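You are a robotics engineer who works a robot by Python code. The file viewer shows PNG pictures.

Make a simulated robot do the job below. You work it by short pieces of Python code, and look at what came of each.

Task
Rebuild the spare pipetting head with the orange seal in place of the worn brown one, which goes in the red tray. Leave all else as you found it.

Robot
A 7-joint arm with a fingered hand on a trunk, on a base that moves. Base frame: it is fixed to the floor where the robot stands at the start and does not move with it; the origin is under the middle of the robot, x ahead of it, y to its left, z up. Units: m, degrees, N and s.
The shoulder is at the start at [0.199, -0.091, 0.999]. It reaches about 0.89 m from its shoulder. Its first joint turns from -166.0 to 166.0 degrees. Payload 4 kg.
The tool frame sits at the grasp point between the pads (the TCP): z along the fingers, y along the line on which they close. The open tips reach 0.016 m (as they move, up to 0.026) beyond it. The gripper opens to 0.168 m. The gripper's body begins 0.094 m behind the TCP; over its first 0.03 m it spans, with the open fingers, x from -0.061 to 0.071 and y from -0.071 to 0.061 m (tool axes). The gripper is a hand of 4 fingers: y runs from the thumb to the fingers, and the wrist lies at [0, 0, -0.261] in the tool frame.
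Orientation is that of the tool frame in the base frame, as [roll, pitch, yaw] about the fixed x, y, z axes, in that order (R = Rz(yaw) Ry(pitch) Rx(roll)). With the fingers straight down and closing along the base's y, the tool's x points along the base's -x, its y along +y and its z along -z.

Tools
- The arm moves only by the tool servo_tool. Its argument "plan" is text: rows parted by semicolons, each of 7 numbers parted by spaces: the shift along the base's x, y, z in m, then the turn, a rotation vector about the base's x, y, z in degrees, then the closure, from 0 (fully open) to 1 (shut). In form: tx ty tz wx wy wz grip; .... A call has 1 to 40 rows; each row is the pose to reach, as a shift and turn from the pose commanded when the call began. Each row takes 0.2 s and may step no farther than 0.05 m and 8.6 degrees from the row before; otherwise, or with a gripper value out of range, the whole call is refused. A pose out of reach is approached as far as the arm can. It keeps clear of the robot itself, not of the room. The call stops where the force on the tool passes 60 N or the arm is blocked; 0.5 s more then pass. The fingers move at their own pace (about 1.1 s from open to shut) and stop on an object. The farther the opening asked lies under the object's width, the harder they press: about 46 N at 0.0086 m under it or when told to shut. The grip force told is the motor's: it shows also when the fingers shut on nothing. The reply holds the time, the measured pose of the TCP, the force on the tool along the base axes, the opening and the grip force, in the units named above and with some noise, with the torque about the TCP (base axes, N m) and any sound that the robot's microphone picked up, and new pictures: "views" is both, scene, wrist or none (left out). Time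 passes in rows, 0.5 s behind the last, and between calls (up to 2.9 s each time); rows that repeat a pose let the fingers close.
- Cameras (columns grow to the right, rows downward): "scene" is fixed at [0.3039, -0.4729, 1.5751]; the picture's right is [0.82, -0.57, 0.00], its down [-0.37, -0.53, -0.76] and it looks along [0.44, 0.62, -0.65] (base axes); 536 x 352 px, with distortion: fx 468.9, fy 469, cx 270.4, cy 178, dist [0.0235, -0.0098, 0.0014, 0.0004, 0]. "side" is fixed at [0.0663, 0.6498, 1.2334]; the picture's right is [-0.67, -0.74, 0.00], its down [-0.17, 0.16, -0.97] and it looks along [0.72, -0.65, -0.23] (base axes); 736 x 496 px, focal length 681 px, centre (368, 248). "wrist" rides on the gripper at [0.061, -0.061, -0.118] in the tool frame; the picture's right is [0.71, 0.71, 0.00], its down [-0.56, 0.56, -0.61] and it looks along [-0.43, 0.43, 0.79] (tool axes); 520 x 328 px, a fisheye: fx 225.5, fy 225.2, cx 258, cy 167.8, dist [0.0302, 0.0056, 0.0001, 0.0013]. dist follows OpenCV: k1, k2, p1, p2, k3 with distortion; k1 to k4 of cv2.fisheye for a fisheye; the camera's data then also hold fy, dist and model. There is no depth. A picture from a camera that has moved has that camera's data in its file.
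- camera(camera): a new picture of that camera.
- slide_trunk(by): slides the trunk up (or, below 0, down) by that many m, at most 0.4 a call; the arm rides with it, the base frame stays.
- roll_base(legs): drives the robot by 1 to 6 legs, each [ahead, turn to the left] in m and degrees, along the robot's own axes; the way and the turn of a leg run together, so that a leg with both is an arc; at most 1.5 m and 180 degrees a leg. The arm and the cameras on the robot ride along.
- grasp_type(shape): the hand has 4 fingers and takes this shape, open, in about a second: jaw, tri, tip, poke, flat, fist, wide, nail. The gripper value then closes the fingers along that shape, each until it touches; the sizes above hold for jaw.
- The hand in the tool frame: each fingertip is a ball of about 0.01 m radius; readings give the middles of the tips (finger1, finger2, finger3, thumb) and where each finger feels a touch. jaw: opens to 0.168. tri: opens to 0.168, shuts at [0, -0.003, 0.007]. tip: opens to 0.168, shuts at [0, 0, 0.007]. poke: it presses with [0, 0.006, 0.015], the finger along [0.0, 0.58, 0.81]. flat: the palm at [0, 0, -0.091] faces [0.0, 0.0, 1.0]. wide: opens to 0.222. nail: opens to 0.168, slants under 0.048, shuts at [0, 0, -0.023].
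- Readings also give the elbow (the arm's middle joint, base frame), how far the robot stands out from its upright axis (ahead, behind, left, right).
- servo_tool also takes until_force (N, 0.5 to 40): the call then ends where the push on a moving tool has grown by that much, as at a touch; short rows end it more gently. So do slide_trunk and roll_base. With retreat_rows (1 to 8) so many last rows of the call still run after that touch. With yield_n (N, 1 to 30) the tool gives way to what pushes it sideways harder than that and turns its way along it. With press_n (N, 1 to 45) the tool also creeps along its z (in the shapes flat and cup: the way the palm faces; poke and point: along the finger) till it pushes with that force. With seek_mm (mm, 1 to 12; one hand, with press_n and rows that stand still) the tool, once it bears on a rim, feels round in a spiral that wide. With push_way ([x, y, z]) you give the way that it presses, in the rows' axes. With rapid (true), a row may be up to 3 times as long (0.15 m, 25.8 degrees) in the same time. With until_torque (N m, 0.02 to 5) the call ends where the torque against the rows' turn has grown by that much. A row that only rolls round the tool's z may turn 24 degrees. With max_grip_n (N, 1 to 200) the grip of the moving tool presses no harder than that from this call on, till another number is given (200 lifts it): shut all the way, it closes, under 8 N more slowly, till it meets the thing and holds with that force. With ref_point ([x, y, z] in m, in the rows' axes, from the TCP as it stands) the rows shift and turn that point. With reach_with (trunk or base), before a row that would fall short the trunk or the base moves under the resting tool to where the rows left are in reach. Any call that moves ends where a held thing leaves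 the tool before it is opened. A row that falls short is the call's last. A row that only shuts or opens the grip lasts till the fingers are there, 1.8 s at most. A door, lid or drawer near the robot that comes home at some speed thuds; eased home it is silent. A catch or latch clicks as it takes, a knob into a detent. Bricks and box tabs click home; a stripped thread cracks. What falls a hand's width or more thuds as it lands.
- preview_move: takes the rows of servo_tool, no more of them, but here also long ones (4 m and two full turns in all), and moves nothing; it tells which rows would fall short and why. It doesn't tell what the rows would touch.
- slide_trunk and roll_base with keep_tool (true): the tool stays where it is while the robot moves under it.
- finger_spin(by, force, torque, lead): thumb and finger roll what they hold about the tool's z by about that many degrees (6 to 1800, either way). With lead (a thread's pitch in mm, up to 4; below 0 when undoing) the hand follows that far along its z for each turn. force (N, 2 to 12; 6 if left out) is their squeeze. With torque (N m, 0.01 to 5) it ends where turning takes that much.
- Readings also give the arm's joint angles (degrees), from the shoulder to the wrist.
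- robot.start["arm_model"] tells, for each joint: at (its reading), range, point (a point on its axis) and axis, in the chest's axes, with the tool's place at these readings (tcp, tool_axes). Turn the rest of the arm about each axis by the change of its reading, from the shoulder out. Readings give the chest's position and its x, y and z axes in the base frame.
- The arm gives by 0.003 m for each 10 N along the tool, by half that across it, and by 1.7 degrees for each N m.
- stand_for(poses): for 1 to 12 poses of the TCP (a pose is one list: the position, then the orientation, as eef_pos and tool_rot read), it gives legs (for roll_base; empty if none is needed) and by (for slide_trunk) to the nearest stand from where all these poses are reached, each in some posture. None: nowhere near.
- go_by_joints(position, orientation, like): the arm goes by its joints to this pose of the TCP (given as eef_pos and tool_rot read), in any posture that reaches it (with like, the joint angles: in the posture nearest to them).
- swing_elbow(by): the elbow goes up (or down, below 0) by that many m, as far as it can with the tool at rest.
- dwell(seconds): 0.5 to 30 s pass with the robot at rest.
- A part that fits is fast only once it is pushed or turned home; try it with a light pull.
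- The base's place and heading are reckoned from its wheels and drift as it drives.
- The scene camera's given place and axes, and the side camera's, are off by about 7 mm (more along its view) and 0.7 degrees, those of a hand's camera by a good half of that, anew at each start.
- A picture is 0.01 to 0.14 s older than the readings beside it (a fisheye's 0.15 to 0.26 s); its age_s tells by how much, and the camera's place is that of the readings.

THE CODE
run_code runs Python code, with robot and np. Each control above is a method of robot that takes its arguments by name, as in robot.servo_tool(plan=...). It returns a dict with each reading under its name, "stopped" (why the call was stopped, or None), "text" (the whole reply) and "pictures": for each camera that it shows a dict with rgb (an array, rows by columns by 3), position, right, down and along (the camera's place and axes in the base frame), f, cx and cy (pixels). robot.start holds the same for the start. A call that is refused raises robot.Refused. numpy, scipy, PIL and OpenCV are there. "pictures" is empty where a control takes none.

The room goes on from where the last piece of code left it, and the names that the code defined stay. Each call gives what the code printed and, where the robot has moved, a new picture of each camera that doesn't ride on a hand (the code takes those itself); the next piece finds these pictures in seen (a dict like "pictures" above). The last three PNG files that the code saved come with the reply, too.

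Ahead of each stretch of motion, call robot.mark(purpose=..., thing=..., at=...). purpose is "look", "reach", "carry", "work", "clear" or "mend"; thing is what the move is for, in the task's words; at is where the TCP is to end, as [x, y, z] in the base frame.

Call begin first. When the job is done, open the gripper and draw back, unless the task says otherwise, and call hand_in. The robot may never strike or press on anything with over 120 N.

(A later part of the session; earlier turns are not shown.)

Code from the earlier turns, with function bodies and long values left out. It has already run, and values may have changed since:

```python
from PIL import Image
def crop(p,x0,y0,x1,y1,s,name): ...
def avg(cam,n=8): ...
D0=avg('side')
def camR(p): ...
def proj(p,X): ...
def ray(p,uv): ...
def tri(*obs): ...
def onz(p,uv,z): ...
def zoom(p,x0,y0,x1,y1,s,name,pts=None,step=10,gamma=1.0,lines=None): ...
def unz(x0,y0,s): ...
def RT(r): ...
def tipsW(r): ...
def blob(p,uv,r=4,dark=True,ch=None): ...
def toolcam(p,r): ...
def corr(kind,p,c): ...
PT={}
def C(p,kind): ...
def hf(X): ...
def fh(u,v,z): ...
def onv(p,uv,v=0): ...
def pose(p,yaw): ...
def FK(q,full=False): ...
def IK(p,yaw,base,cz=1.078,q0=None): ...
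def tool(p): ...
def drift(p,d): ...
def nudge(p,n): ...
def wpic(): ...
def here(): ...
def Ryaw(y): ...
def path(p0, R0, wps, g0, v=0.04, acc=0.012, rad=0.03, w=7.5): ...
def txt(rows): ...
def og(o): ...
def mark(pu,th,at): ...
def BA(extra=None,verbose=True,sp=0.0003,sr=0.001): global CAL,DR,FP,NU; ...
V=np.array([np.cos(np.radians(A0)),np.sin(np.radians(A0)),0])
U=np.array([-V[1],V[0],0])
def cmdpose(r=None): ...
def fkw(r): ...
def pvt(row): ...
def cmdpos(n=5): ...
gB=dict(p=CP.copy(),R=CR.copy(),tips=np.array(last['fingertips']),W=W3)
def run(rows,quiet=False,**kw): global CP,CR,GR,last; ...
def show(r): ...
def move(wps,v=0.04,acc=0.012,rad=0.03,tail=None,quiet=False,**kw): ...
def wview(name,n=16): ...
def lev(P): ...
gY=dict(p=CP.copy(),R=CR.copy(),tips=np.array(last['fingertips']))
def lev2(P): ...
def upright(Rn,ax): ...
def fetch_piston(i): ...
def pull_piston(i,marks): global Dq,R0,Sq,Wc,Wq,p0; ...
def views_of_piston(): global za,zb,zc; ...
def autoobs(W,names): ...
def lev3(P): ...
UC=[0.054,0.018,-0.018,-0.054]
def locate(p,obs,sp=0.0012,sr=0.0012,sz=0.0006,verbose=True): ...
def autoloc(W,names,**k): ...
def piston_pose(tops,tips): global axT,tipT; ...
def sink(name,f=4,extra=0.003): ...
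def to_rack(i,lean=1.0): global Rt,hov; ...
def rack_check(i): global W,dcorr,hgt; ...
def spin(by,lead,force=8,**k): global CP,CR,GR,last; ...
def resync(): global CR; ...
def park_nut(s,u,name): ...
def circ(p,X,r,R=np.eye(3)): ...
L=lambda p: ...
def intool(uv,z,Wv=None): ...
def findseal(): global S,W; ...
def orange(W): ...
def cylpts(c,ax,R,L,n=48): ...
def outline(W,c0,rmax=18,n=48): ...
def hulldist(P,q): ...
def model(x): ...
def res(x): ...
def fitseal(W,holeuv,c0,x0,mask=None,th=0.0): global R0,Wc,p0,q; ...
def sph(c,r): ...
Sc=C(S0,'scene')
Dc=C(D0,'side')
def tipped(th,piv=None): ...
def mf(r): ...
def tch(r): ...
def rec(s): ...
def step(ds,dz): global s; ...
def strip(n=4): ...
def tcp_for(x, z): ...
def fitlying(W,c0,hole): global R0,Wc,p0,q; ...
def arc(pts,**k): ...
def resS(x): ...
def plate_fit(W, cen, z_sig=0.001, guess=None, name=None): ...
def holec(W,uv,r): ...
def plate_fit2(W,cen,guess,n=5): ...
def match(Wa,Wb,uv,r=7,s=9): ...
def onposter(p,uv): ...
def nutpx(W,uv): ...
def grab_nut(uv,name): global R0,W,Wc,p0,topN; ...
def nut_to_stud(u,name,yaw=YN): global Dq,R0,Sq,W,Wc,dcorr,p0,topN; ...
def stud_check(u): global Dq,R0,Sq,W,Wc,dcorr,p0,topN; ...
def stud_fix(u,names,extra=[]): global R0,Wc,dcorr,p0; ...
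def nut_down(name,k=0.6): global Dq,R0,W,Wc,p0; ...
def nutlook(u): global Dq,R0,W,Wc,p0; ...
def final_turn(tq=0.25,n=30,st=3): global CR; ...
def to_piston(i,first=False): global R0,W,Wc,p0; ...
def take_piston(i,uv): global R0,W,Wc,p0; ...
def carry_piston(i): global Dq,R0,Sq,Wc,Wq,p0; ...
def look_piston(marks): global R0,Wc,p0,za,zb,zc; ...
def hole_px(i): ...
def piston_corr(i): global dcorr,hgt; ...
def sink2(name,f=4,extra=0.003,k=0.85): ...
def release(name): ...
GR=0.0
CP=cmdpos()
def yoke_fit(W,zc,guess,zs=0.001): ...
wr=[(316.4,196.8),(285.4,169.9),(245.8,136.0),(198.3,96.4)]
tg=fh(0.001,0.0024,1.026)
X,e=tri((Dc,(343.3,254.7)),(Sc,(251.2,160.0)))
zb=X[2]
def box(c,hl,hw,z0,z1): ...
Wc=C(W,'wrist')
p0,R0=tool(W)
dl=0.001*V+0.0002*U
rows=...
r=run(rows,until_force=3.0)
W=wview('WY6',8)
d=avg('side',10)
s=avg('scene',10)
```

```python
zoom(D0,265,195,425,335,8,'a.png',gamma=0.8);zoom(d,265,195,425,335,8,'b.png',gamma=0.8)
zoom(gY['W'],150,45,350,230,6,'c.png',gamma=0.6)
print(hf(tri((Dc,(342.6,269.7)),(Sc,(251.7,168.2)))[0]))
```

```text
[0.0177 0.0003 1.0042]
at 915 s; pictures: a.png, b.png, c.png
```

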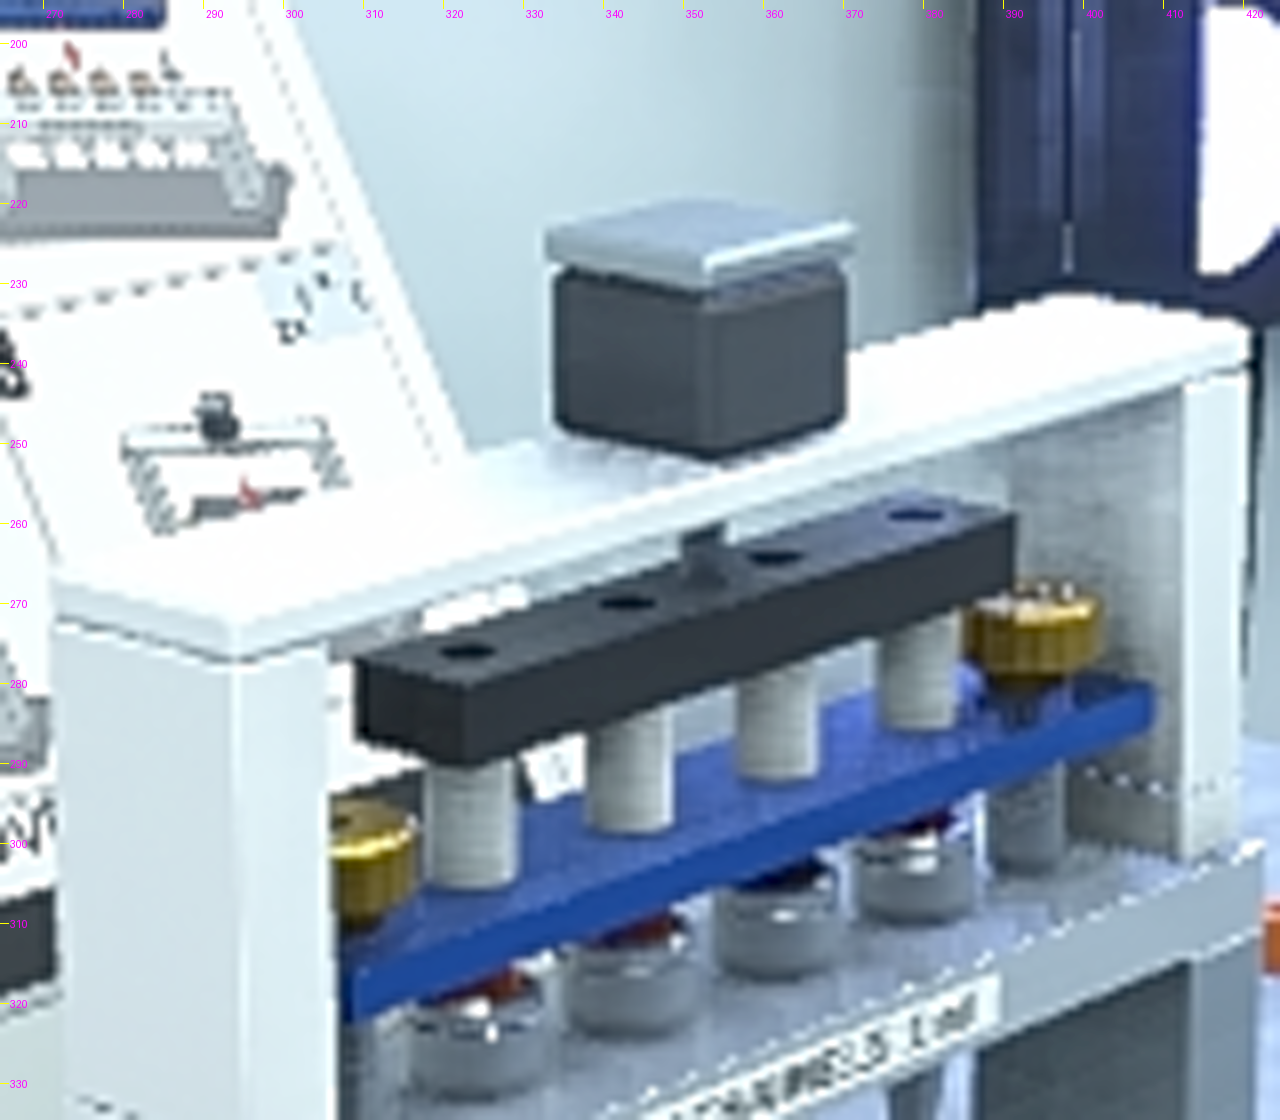

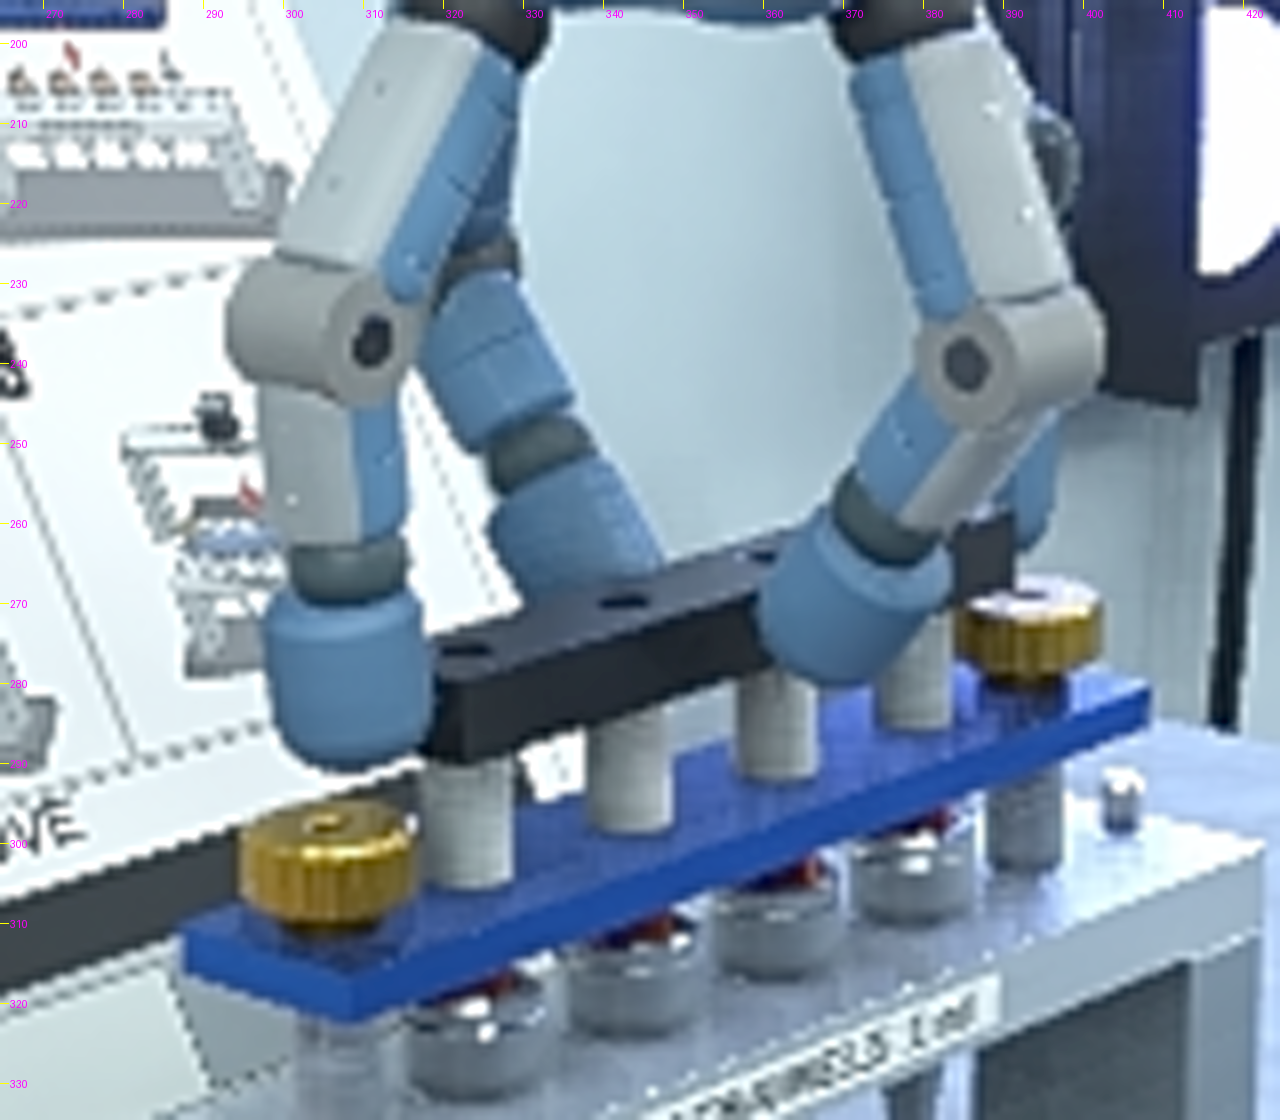

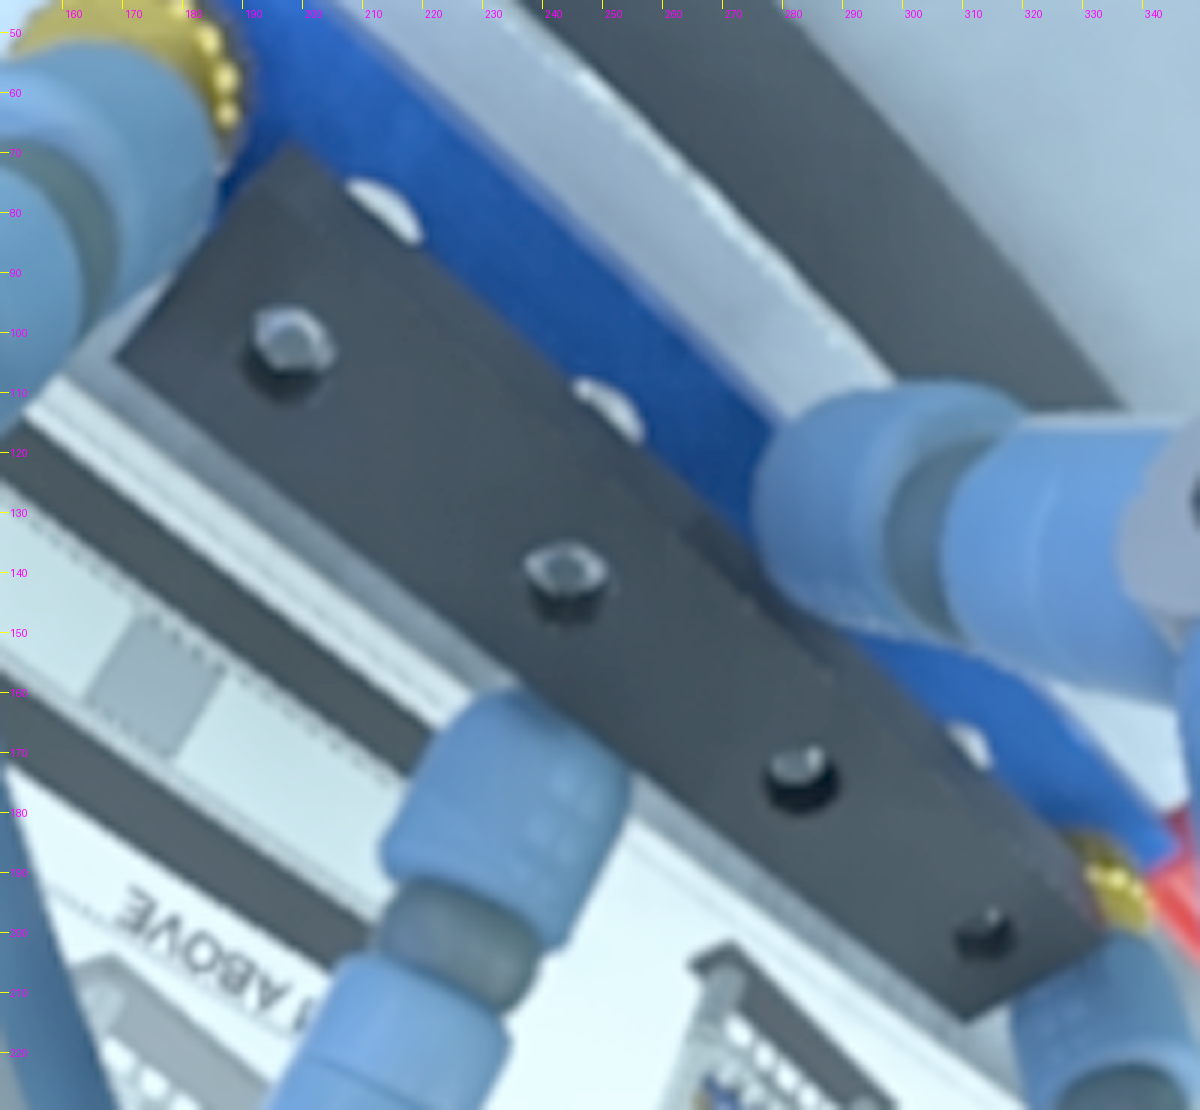

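```python
zoom(d,455,250,590,395,8,'a.png',gamma=1.3,pts=proj(Dc,gB['park']));zoom(s,220,245,370,352,8,'b.png',gamma=1.3,pts=proj(Sc,gB['park']))
ims=[gB['W']['rgb'],gB['Wpark']['rgb']]
Image.fromarray(np.hstack(ims)).resize((1560,492),Image.BICUBIC).save('c.png')
print(hf(gB['park']),hf(gB['p']))
```

```text
[-0.2196 -0.1357  0.9658] [ 0.0015 -0.0002  1.0514]
at 915 s; pictures: a.png, b.png, c.png
```

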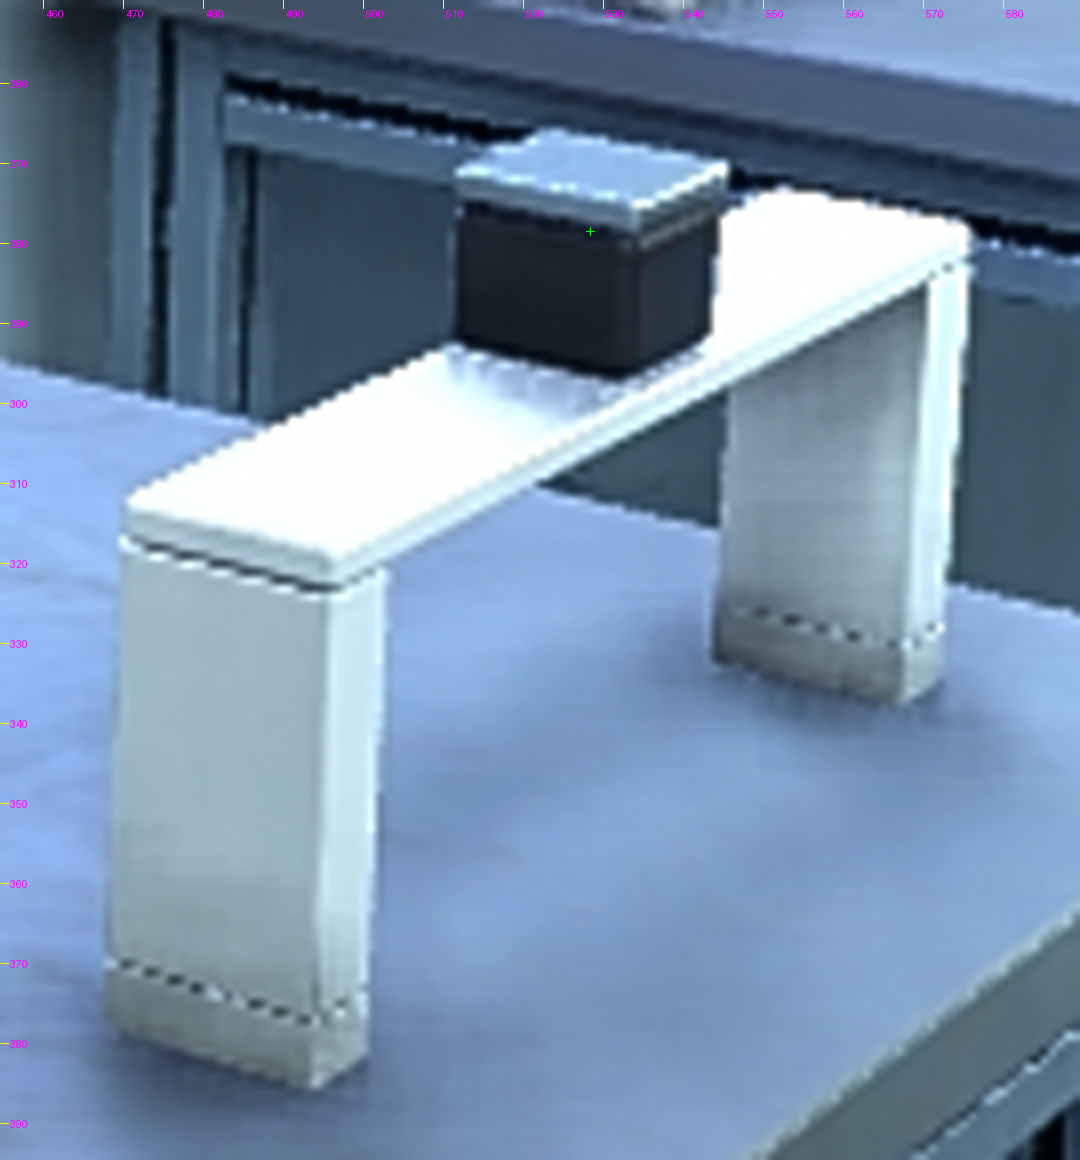

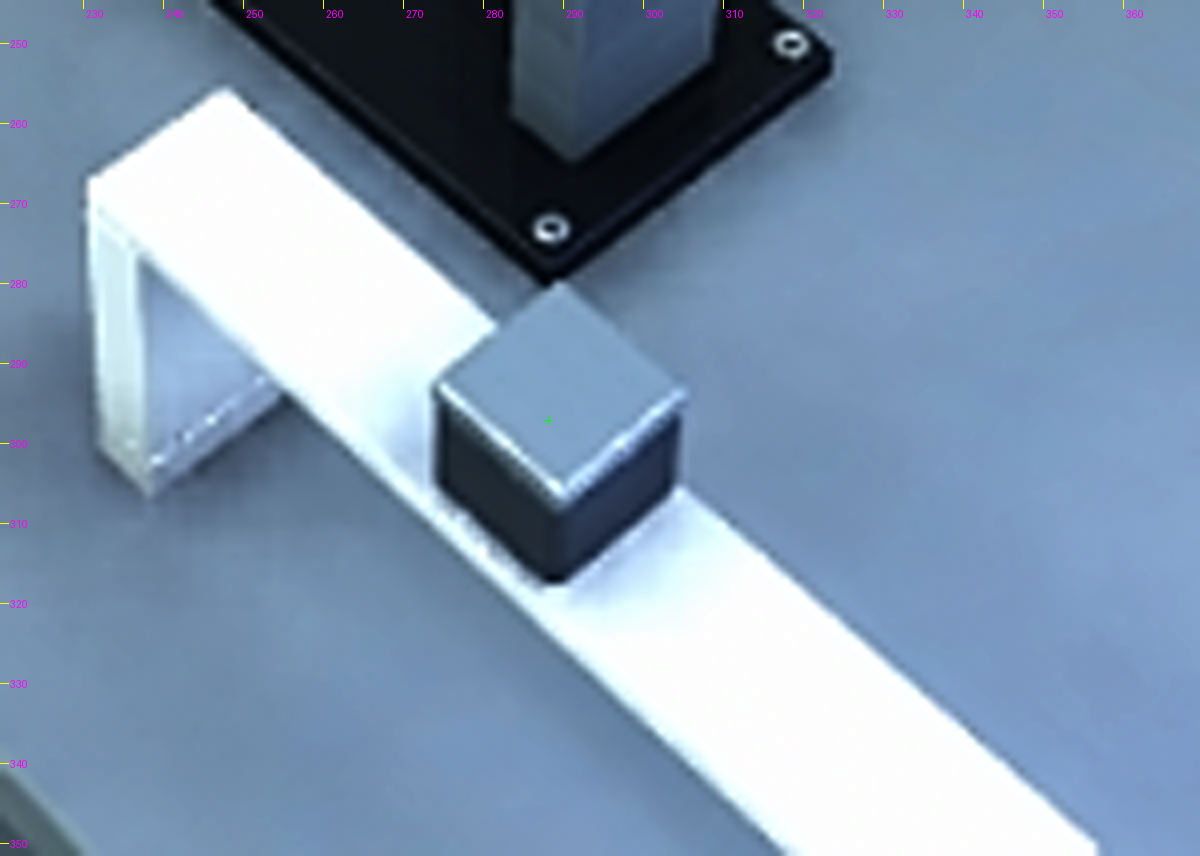

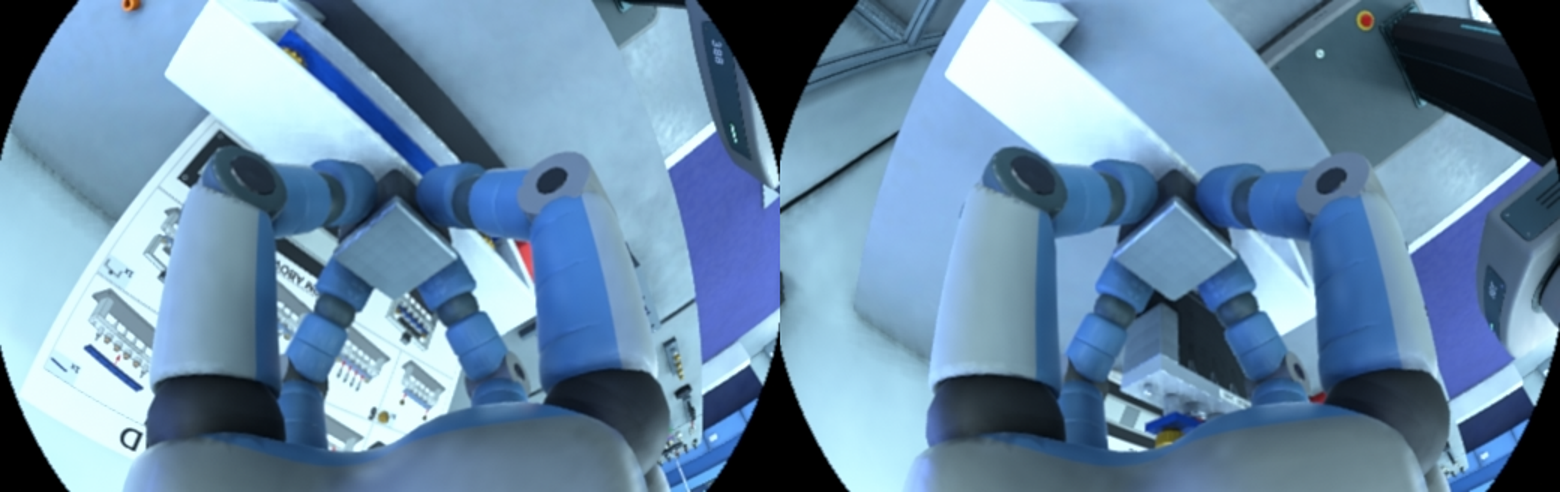

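```python
cs=[((534.5,274.8),(274,292.5)),((511.6,271),(289.5,279.8)),((523.5,266),(305.5,293.3)),((545.6,270.3),(290,306.3))]
Xs=np.array([tri((Dc,a),(Sc,b))[0] for a,b in cs]);print([hf(x) for x in Xs],hf(Xs.mean(0)))
print('bridge top corners',hf(tri((Dc,(496,319)),(Sc,(230.7,267.2)))[0]),hf(tri((Dc,(470.5,311.7)),(Sc,(247.6,255.7)))[0]),hf(onz(Dc,(576,278),0.947)))
mark('clear','black bar (yoke)',CP+np.array([0,0,0.05]))
r=run([[0,0,0.001,0,0,0,og(0.158)]],quiet=True);show(r)
hv=gB['park']+np.array([0,0,0.035])
mark('reach','bridge with motor',gB['park'])
r=move([(CP+np.array([0,0,0.055]),None,None,0.025),(gB['park']+np.array([0,0,0.085]),187.5,og(0.07),0.04),(hv,None,None,0.02)],v=0.04,acc=0.010,rad=0.035)
W=wview('WB1',8);d=avg('side',10);s=avg('scene',10)
zoom(d,455,200,600,395,6,'a.png',gamma=1.2);zoom(s,220,225,370,352,8,'b.png',gamma=1.2);zoom(W,0,0,520,328,3,'c.png',step=20)
```

```text
[array([-0.2048, -0.1518,  0.9774]), array([-0.2037, -0.1174,  0.9768]), array([-0.238 , -0.1176,  0.977 ]), array([-0.2384, -0.1514,  0.9768])] [-0.2212 -0.1345  0.977 ]
bridge top corners [-0.1006 -0.1529  0.9426] [-0.1011 -0.1154  0.9434] [-0.3269 -0.1602  0.947 ]
CMD [0.7028 0.0976 1.0069] uvz [0.0012 0.0035 1.0069] cam [0.7023 0.0971 1.0065] | clock: 916.8 | eef_pos: [0.7018, 0.0979, 1.0081] | tool_rot: [-179.9, 0.0, -172.5] | contact_force: [0.1, -0.3, -0.7] | ft_torque: [-0.02, 0.02, -0.05] | opening: 0.1583 | grasp_force: 0.0 | fingertips: [[0.0879, -0.0001, 0.0074], [-0.0002, 0.0889, 0.0079], [-0.0889, -0.0005, 0.0066], [-0.0002, -0.0891, 0.0067]] | joint angles: [73.0, -72.8, 16.8, 91.0, 0.4, 72.2, -92.0] | joints allow a turn about the tool's z of: [270.0, -80.0] | chest position: [0.1856, 0.2056, 1.0796]
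CMD [ 0.593  -0.1392  1.0008] uvz [-0.2196 -0.1357  1.0008] cam [ 0.5912 -0.1401  1.0005] | clock: 919.9 | eef_pos: [0.5924, -0.1406, 1.0003] | tool_rot: [-179.9, 0.0, -172.5] | contact_force: [0.7, 0.6, 0.0] | ft_torque: [0.0, -0.02, -0.02] | opening: 0.0694 | grasp_force: 0.2 | fingertips: [[0.0435, -0.0007, 0.0072], [0.0005, 0.0439, 0.0067], [-0.0444, -0.0008, 0.0076], [0.0001, -0.0437, 0.0072]] | joint angles: [95.4, -61.1, 16.5, 92.9, 0.2, 70.6, -125.9] | joints allow a turn about the tool's z of: [310.0, -40.0] | chest position: [0.1856, 0.2052, 1.0816]
at 920 s; pictures: scene, side, a.png, b.png, c.png
```

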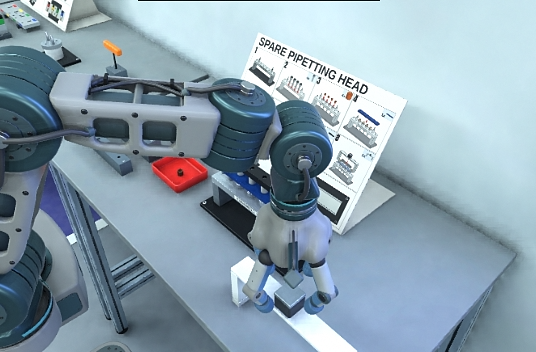

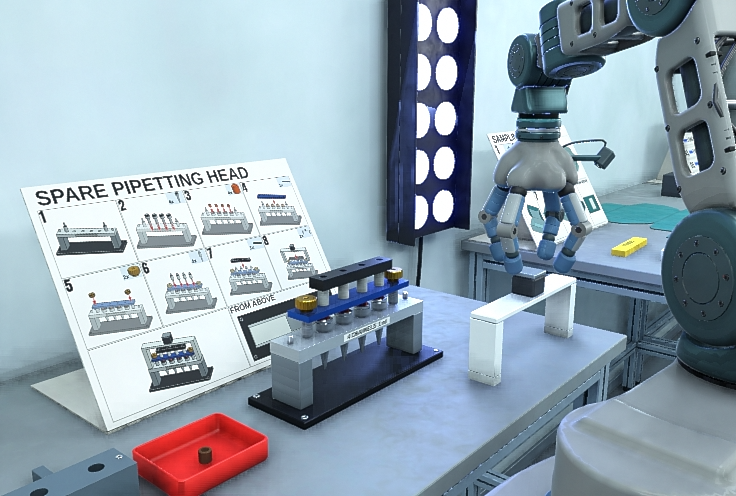

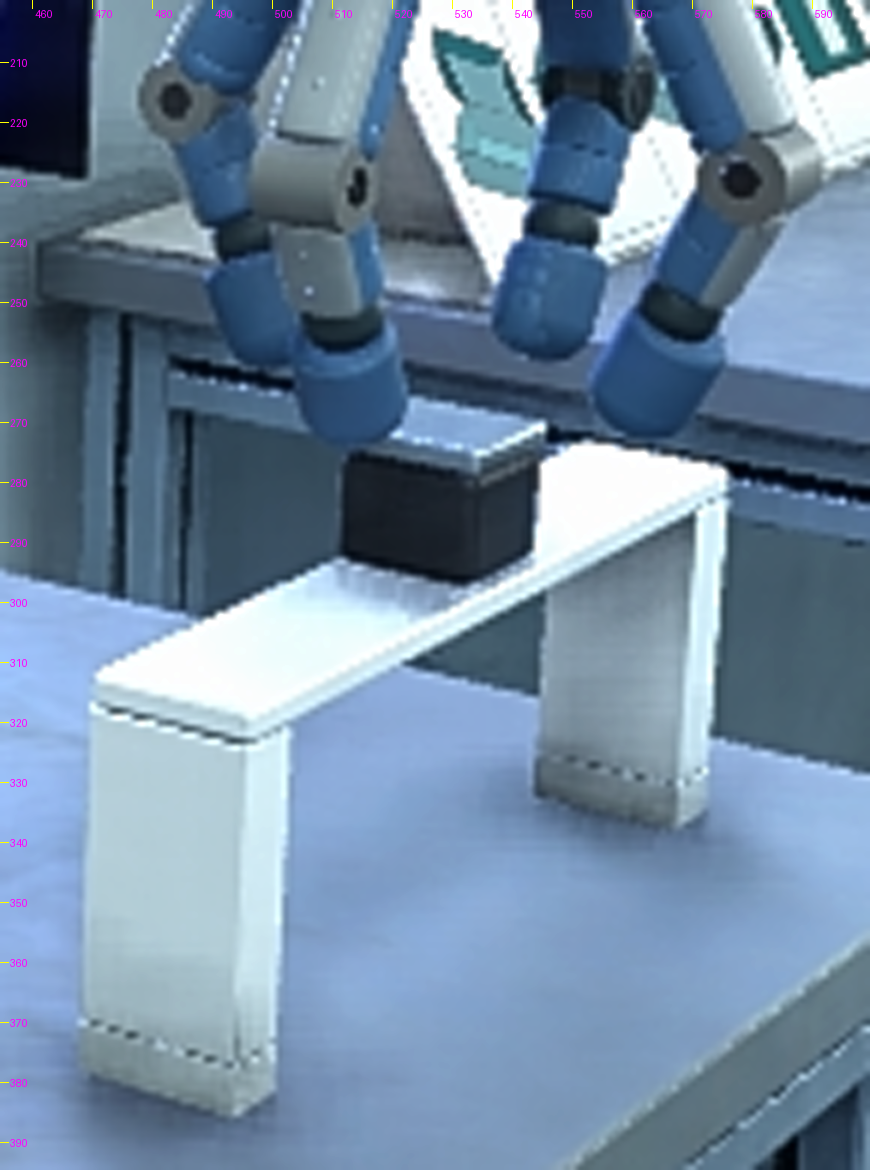

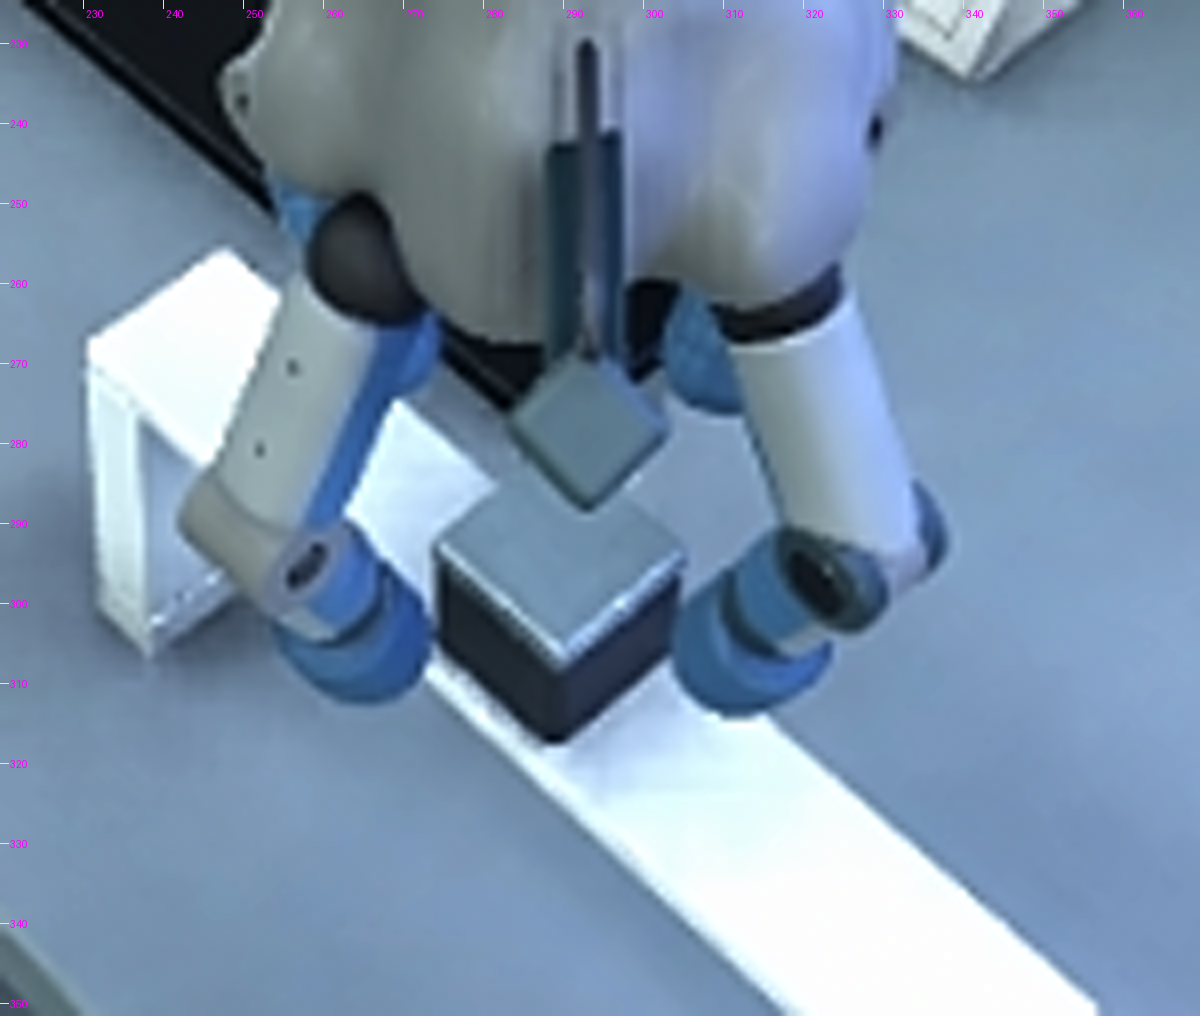

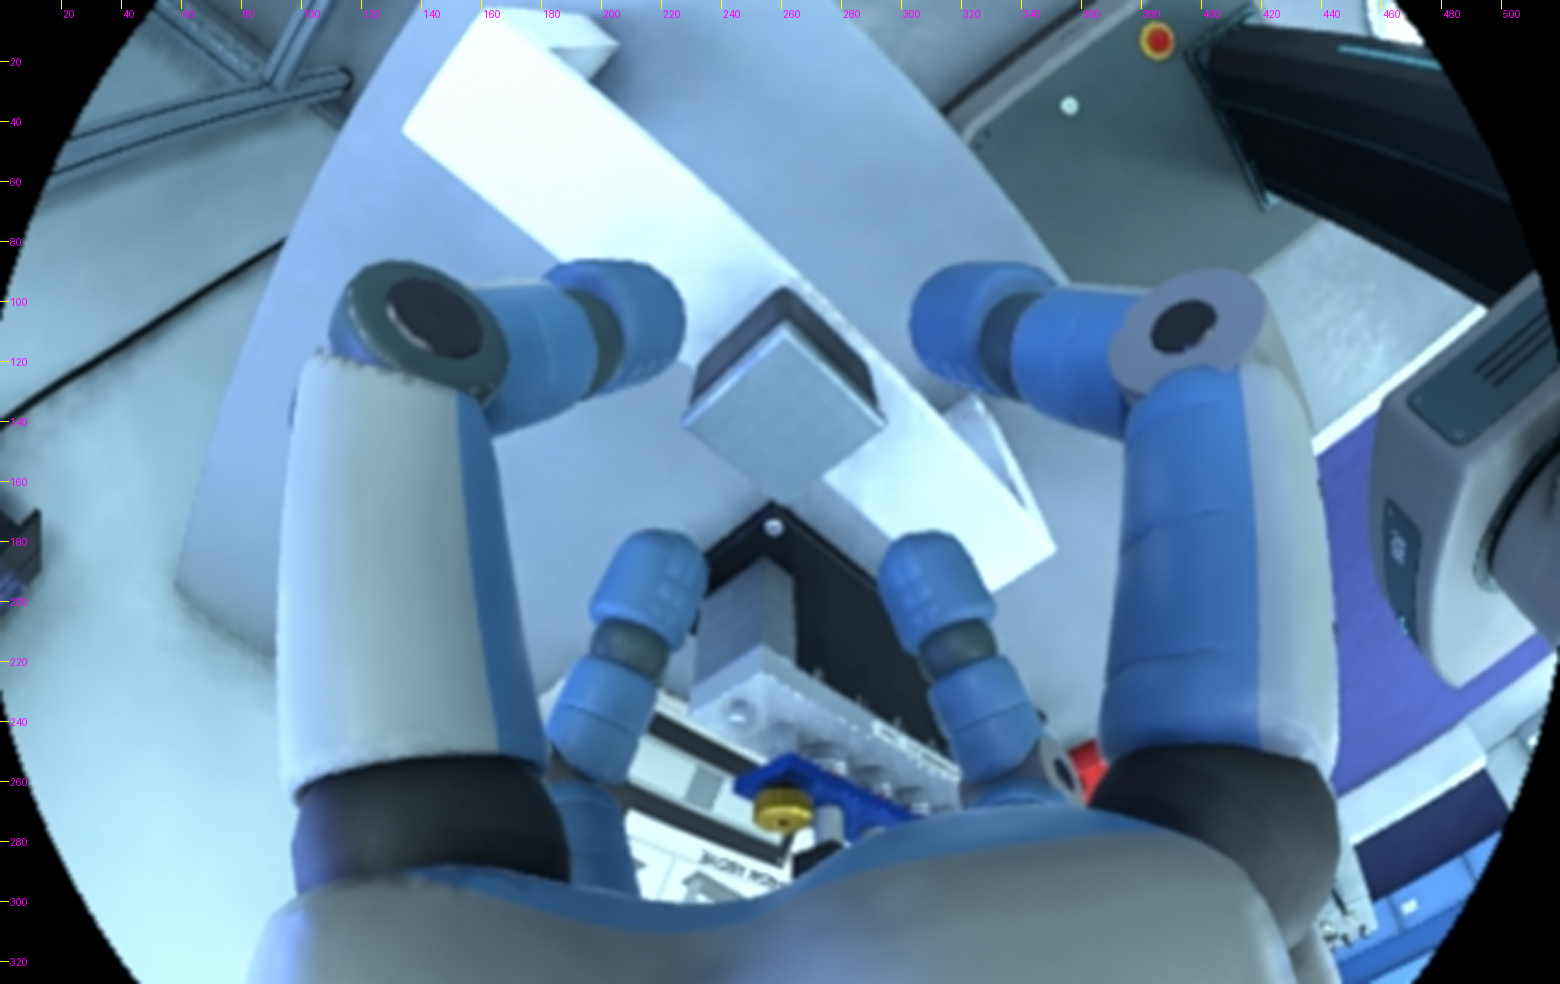

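```python
Wc=C(W,'wrist');p0,R0=tool(W)
A=onz(Wc,(226.8,140.6),0.9765);B=onz(Wc,(295,140.6),0.9765)
print(np.round(R0.T@(A-p0)*1000,1),np.round(R0.T@(B-p0)*1000,1),np.round(R0.T@((A+B)/2-p0)*1000,1),hf((A+B)/2),hf(p0))
for uv in [(133.6,43.3),(351.8,182.5)]:
    X=onz(Wc,uv,0.9435);print(np.round(R0.T@(X-p0)*1000,1),hf(X))
for k in ('W','Wpark'):
    Wo=gB[k];zoom(Wo,200,100,330,215,8,'a.png' if k=='W' else 'b.png')
```

```text
[-18.9 -18.   24. ] [15.4 16.2 24. ] [-1.7 -0.9 24. ] [-0.2212 -0.1349  0.9765] [-0.2203 -0.1366  1.0005]
[ -20.7 -120.    57.3] [-0.3403 -0.1158  0.9435]
[ 18.  118.5  56.8] [-0.1019 -0.1549  0.9435]
at 920 s; pictures: a.png, b.png
```

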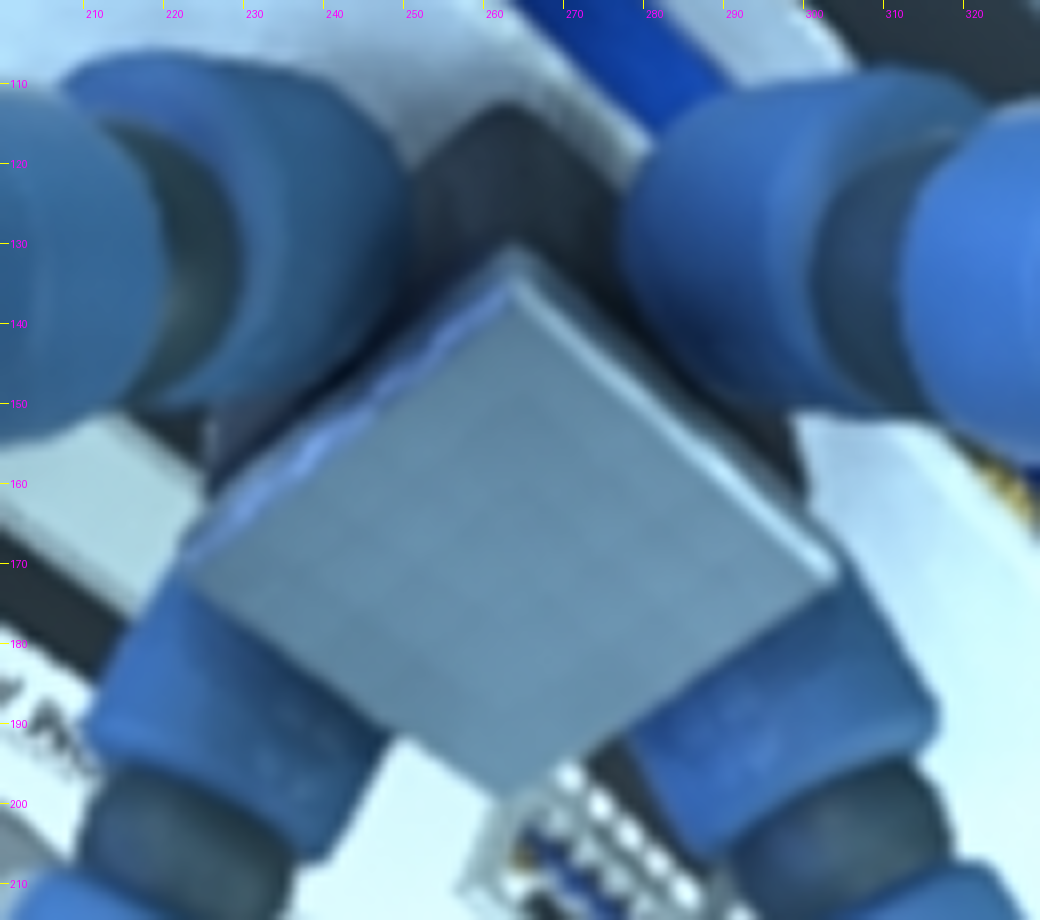

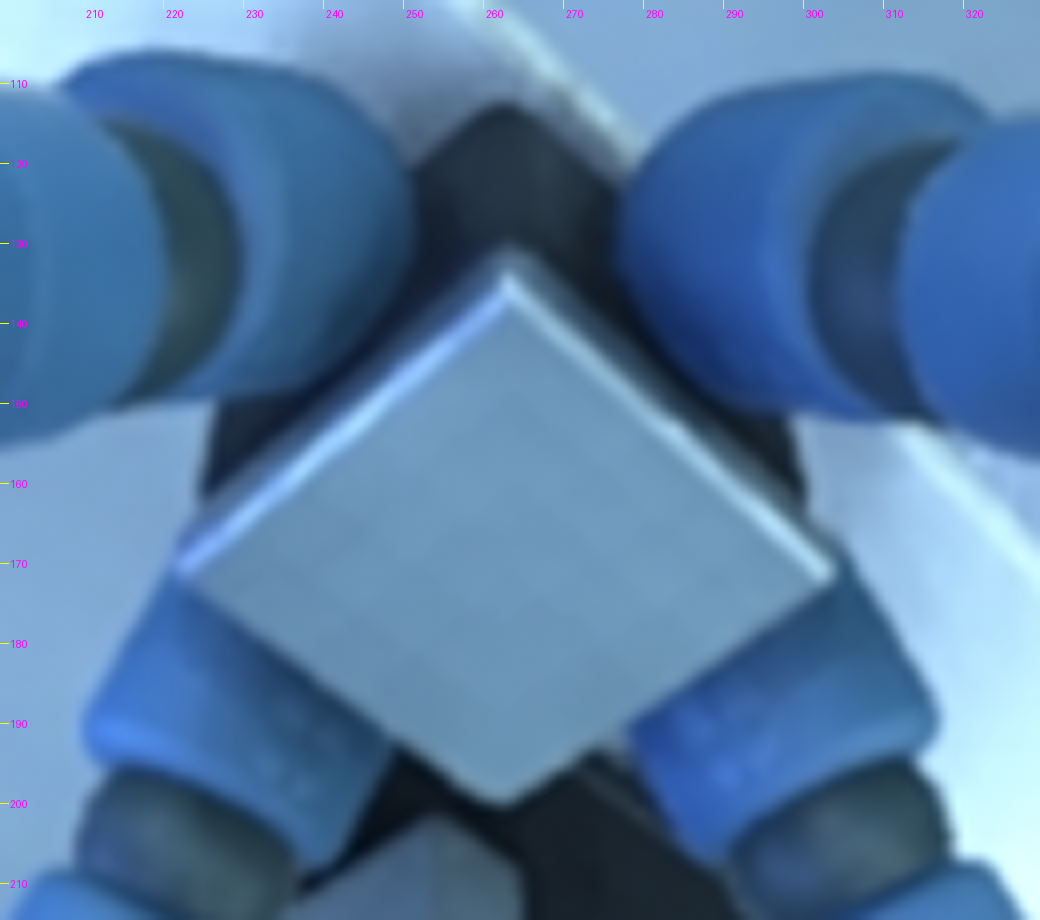

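```python
tg=CP+0.001*V-0.0003*U;tg[2]=0.9660
r=move([(tg,None,og(0.055),0.012)],v=0.02,acc=0.005,until_force=4)
print(r['stopped'])
if not r['stopped']:
    r=run([[0,0,0,0,0,0,og(0.024)]]*2,max_grip_n=25)
    print(r['text'])
W=wview('WB2',8)
zoom(W,200,100,330,215,8,'a.png')
Image.fromarray(np.hstack([W['rgb'],gB['Wpark']['rgb']])).resize((1560,492),Image.BICUBIC).save('c.png')
```

```text
CMD [ 0.5939 -0.1395  0.966 ] uvz [-0.22   -0.1348  0.966 ] cam [ 0.593  -0.1395  0.9673] | clock: 921.8 | eef_pos: [0.5951, -0.1401, 0.9673] | tool_rot: [-179.9, 0.0, -172.5] | contact_force: [-0.1, -0.4, 0.7] | ft_torque: [0.03, 0.02, 0.01] | opening: 0.0547 | grasp_force: 0.1 | fingertips: [[0.0357, -0.0004, 0.0065], [-0.0004, 0.0361, 0.0071], [-0.0362, 0.0001, 0.0058], [0.0, -0.0369, 0.0063]] | joint angles: [95.8, -61.7, 19.0, 96.4, 0.2, 64.6, -125.6] | joints allow a turn about the tool's z of: [310.0, -40.0] | chest position: [0.1856, 0.2052, 1.0816]
None
CMD [ 0.5939 -0.1395  0.966 ] uvz [-0.22   -0.1348  0.966 ] cam [ 0.5949 -0.1409  0.9671] | clock: 923.5 | eef_pos: [0.5951, -0.1394, 0.9669] | tool_rot: [-179.9, 0.0, -172.5] | contact_force: [0.6, -0.3, -0.7] | mean force: [0.01, -0.2, 0.26] | ft_torque: [0.01, 0.01, 0.03] | opening: 0.0334 | grasp_force: 25.6 | fingertips: [[0.0234, 0.0002, 0.0051], [-0.0007, 0.0237, 0.0063], [-0.0241, -0.0001, 0.0068], [0.0002, -0.0241, 0.0061]] | touch: [[0.0176, 0.0004, 0.0064], [-0.0003, 0.0184, 0.0062], [-0.0178, 0.0003, 0.0062], [-0.0001, -0.018, 0.0061]] | joint angles: [95.7, -61.7, 19.0, 96.4, 0.1, 64.6, -125.5] | joints allow a turn about the tool's z of: [310.0, -40.0] | chest position: [0.1858, 0.2051, 1.0816]
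clock: 923.5
eef_pos: [0.5951, -0.1394, 0.9669]
tool_rot: [-179.9, 0.0, -172.5]
contact_force: [0.6, -0.3, -0.7]
mean force: [0.01, -0.2, 0.26]
ft_torque: [0.01, 0.01, 0.03]
opening: 0.0334
grasp_force: 25.6
shape: jaw
fingertips: [[0.0234, 0.0002, 0.0051], [-0.0007, 0.0237, 0.0063], [-0.0241, -0.0001, 0.0068], [0.0002, -0.0241, 0.0061]]
touch: [[0.0176, 0.0004, 0.0064], [-0.0003, 0.0184, 0.0062], [-0.0178, 0.0003, 0.0062], [-0.0001, -0.018, 0.0061]]
joint angles: [95.7, -61.7, 19.0, 96.4, 0.1, 64.6, -125.5]
elbow: [0.3536, -0.0088, 1.3167]
joints allow a turn about the tool's z of: [310.0, -40.0]
trunk travel left (down, up): [-0.565, 0.025]
robot x, y, heading: [0.1829, 0.2025, 6.2]
stands out: [0.445, 0.255, 0.267, 0.471]
chest position: [0.1858, 0.2051, 1.0816]
chest axes: [[0.9944, 0.1061, -0.0002], [-0.1061, 0.9944, 0.0002], [0.0002, -0.0002, 1.0]]
at 924 s; pictures: scene, side, a.png, c.png
```

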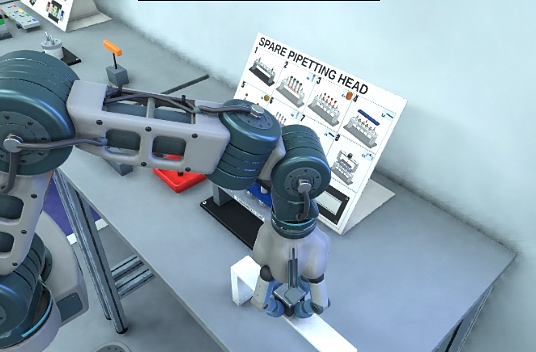

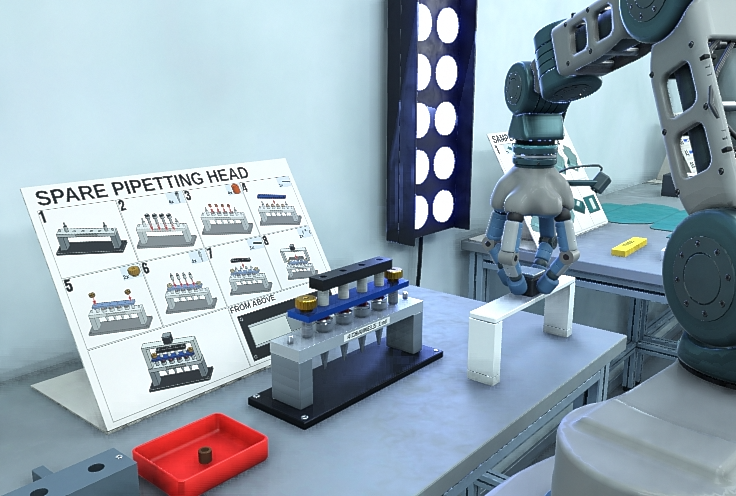

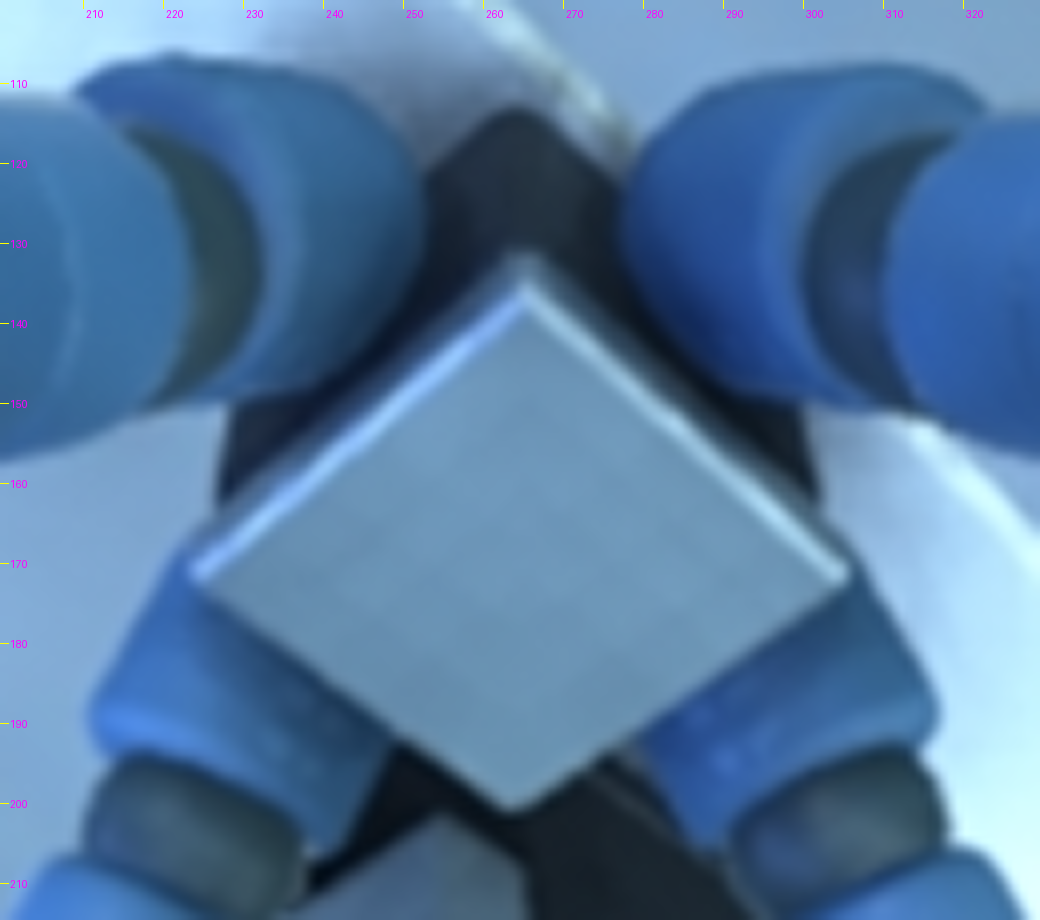

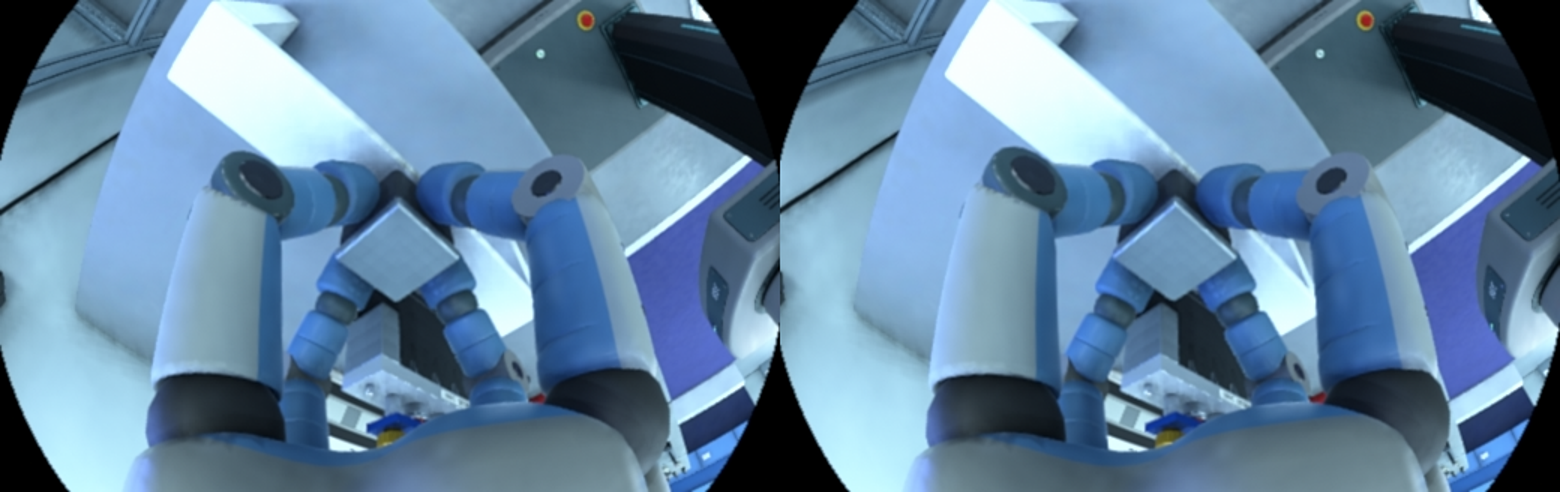

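```python
tg=fh(0.0008,0.0002,1.112)
mark('carry','bridge with motor onto the deck dowels',fh(0.0008,0.0002,1.0514))
r=move([(CP+np.array([0,0,0.03]),None,None,0.012),(fh(-0.17,-0.125,1.10),None,None,0.035),(fh(-0.04,-0.07,1.148),None,None,0.035),(fh(0.0008,0.0002,1.148),187.35,None,0.03),(tg,None,None,0.012)],v=0.035,acc=0.007,rad=0.035)
W=wview('WB3',8);d=avg('side',10);s=avg('scene',10)
zoom(d,255,160,435,360,6,'a.png',gamma=1.2);zoom(s,195,95,335,245,8,'b.png',gamma=1.2)
Image.fromarray(np.hstack([W['rgb'],gB['W']['rgb']])).resize((1560,492),Image.BICUBIC).save('c.png')
```

```text
CMD [0.6996 0.0968 1.112 ] uvz [0.0008 0.0002 1.112 ] cam [0.6999 0.0949 1.1122] | clock: 927.5 | eef_pos: [0.6995, 0.0979, 1.1133] | tool_rot: [-179.9, 0.0, -172.5] | contact_force: [0.2, 0.1, -3.0] | ft_torque: [0.03, 0.02, 0.01] | opening: 0.0334 | grasp_force: 24.9 | fingertips: [[0.0234, 0.0002, 0.0051], [-0.0007, 0.0237, 0.0063], [-0.0241, -0.0001, 0.0068], [0.0002, -0.0241, 0.0061]] | touch: [[0.0186, -0.0003, 0.0056], [0.0, 0.0176, 0.0058], [-0.0185, 0.0005, 0.0064], [0.0003, -0.0181, 0.0067]] | joint angles: [72.1, -71.2, 15.6, 71.7, -2.2, 92.7, -90.1] | joints allow a turn about the tool's z of: [350.0, -120.0] | chest position: [0.1858, 0.205, 1.0811]
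at 928 s; pictures: scene, side, a.png, b.png, c.png
```

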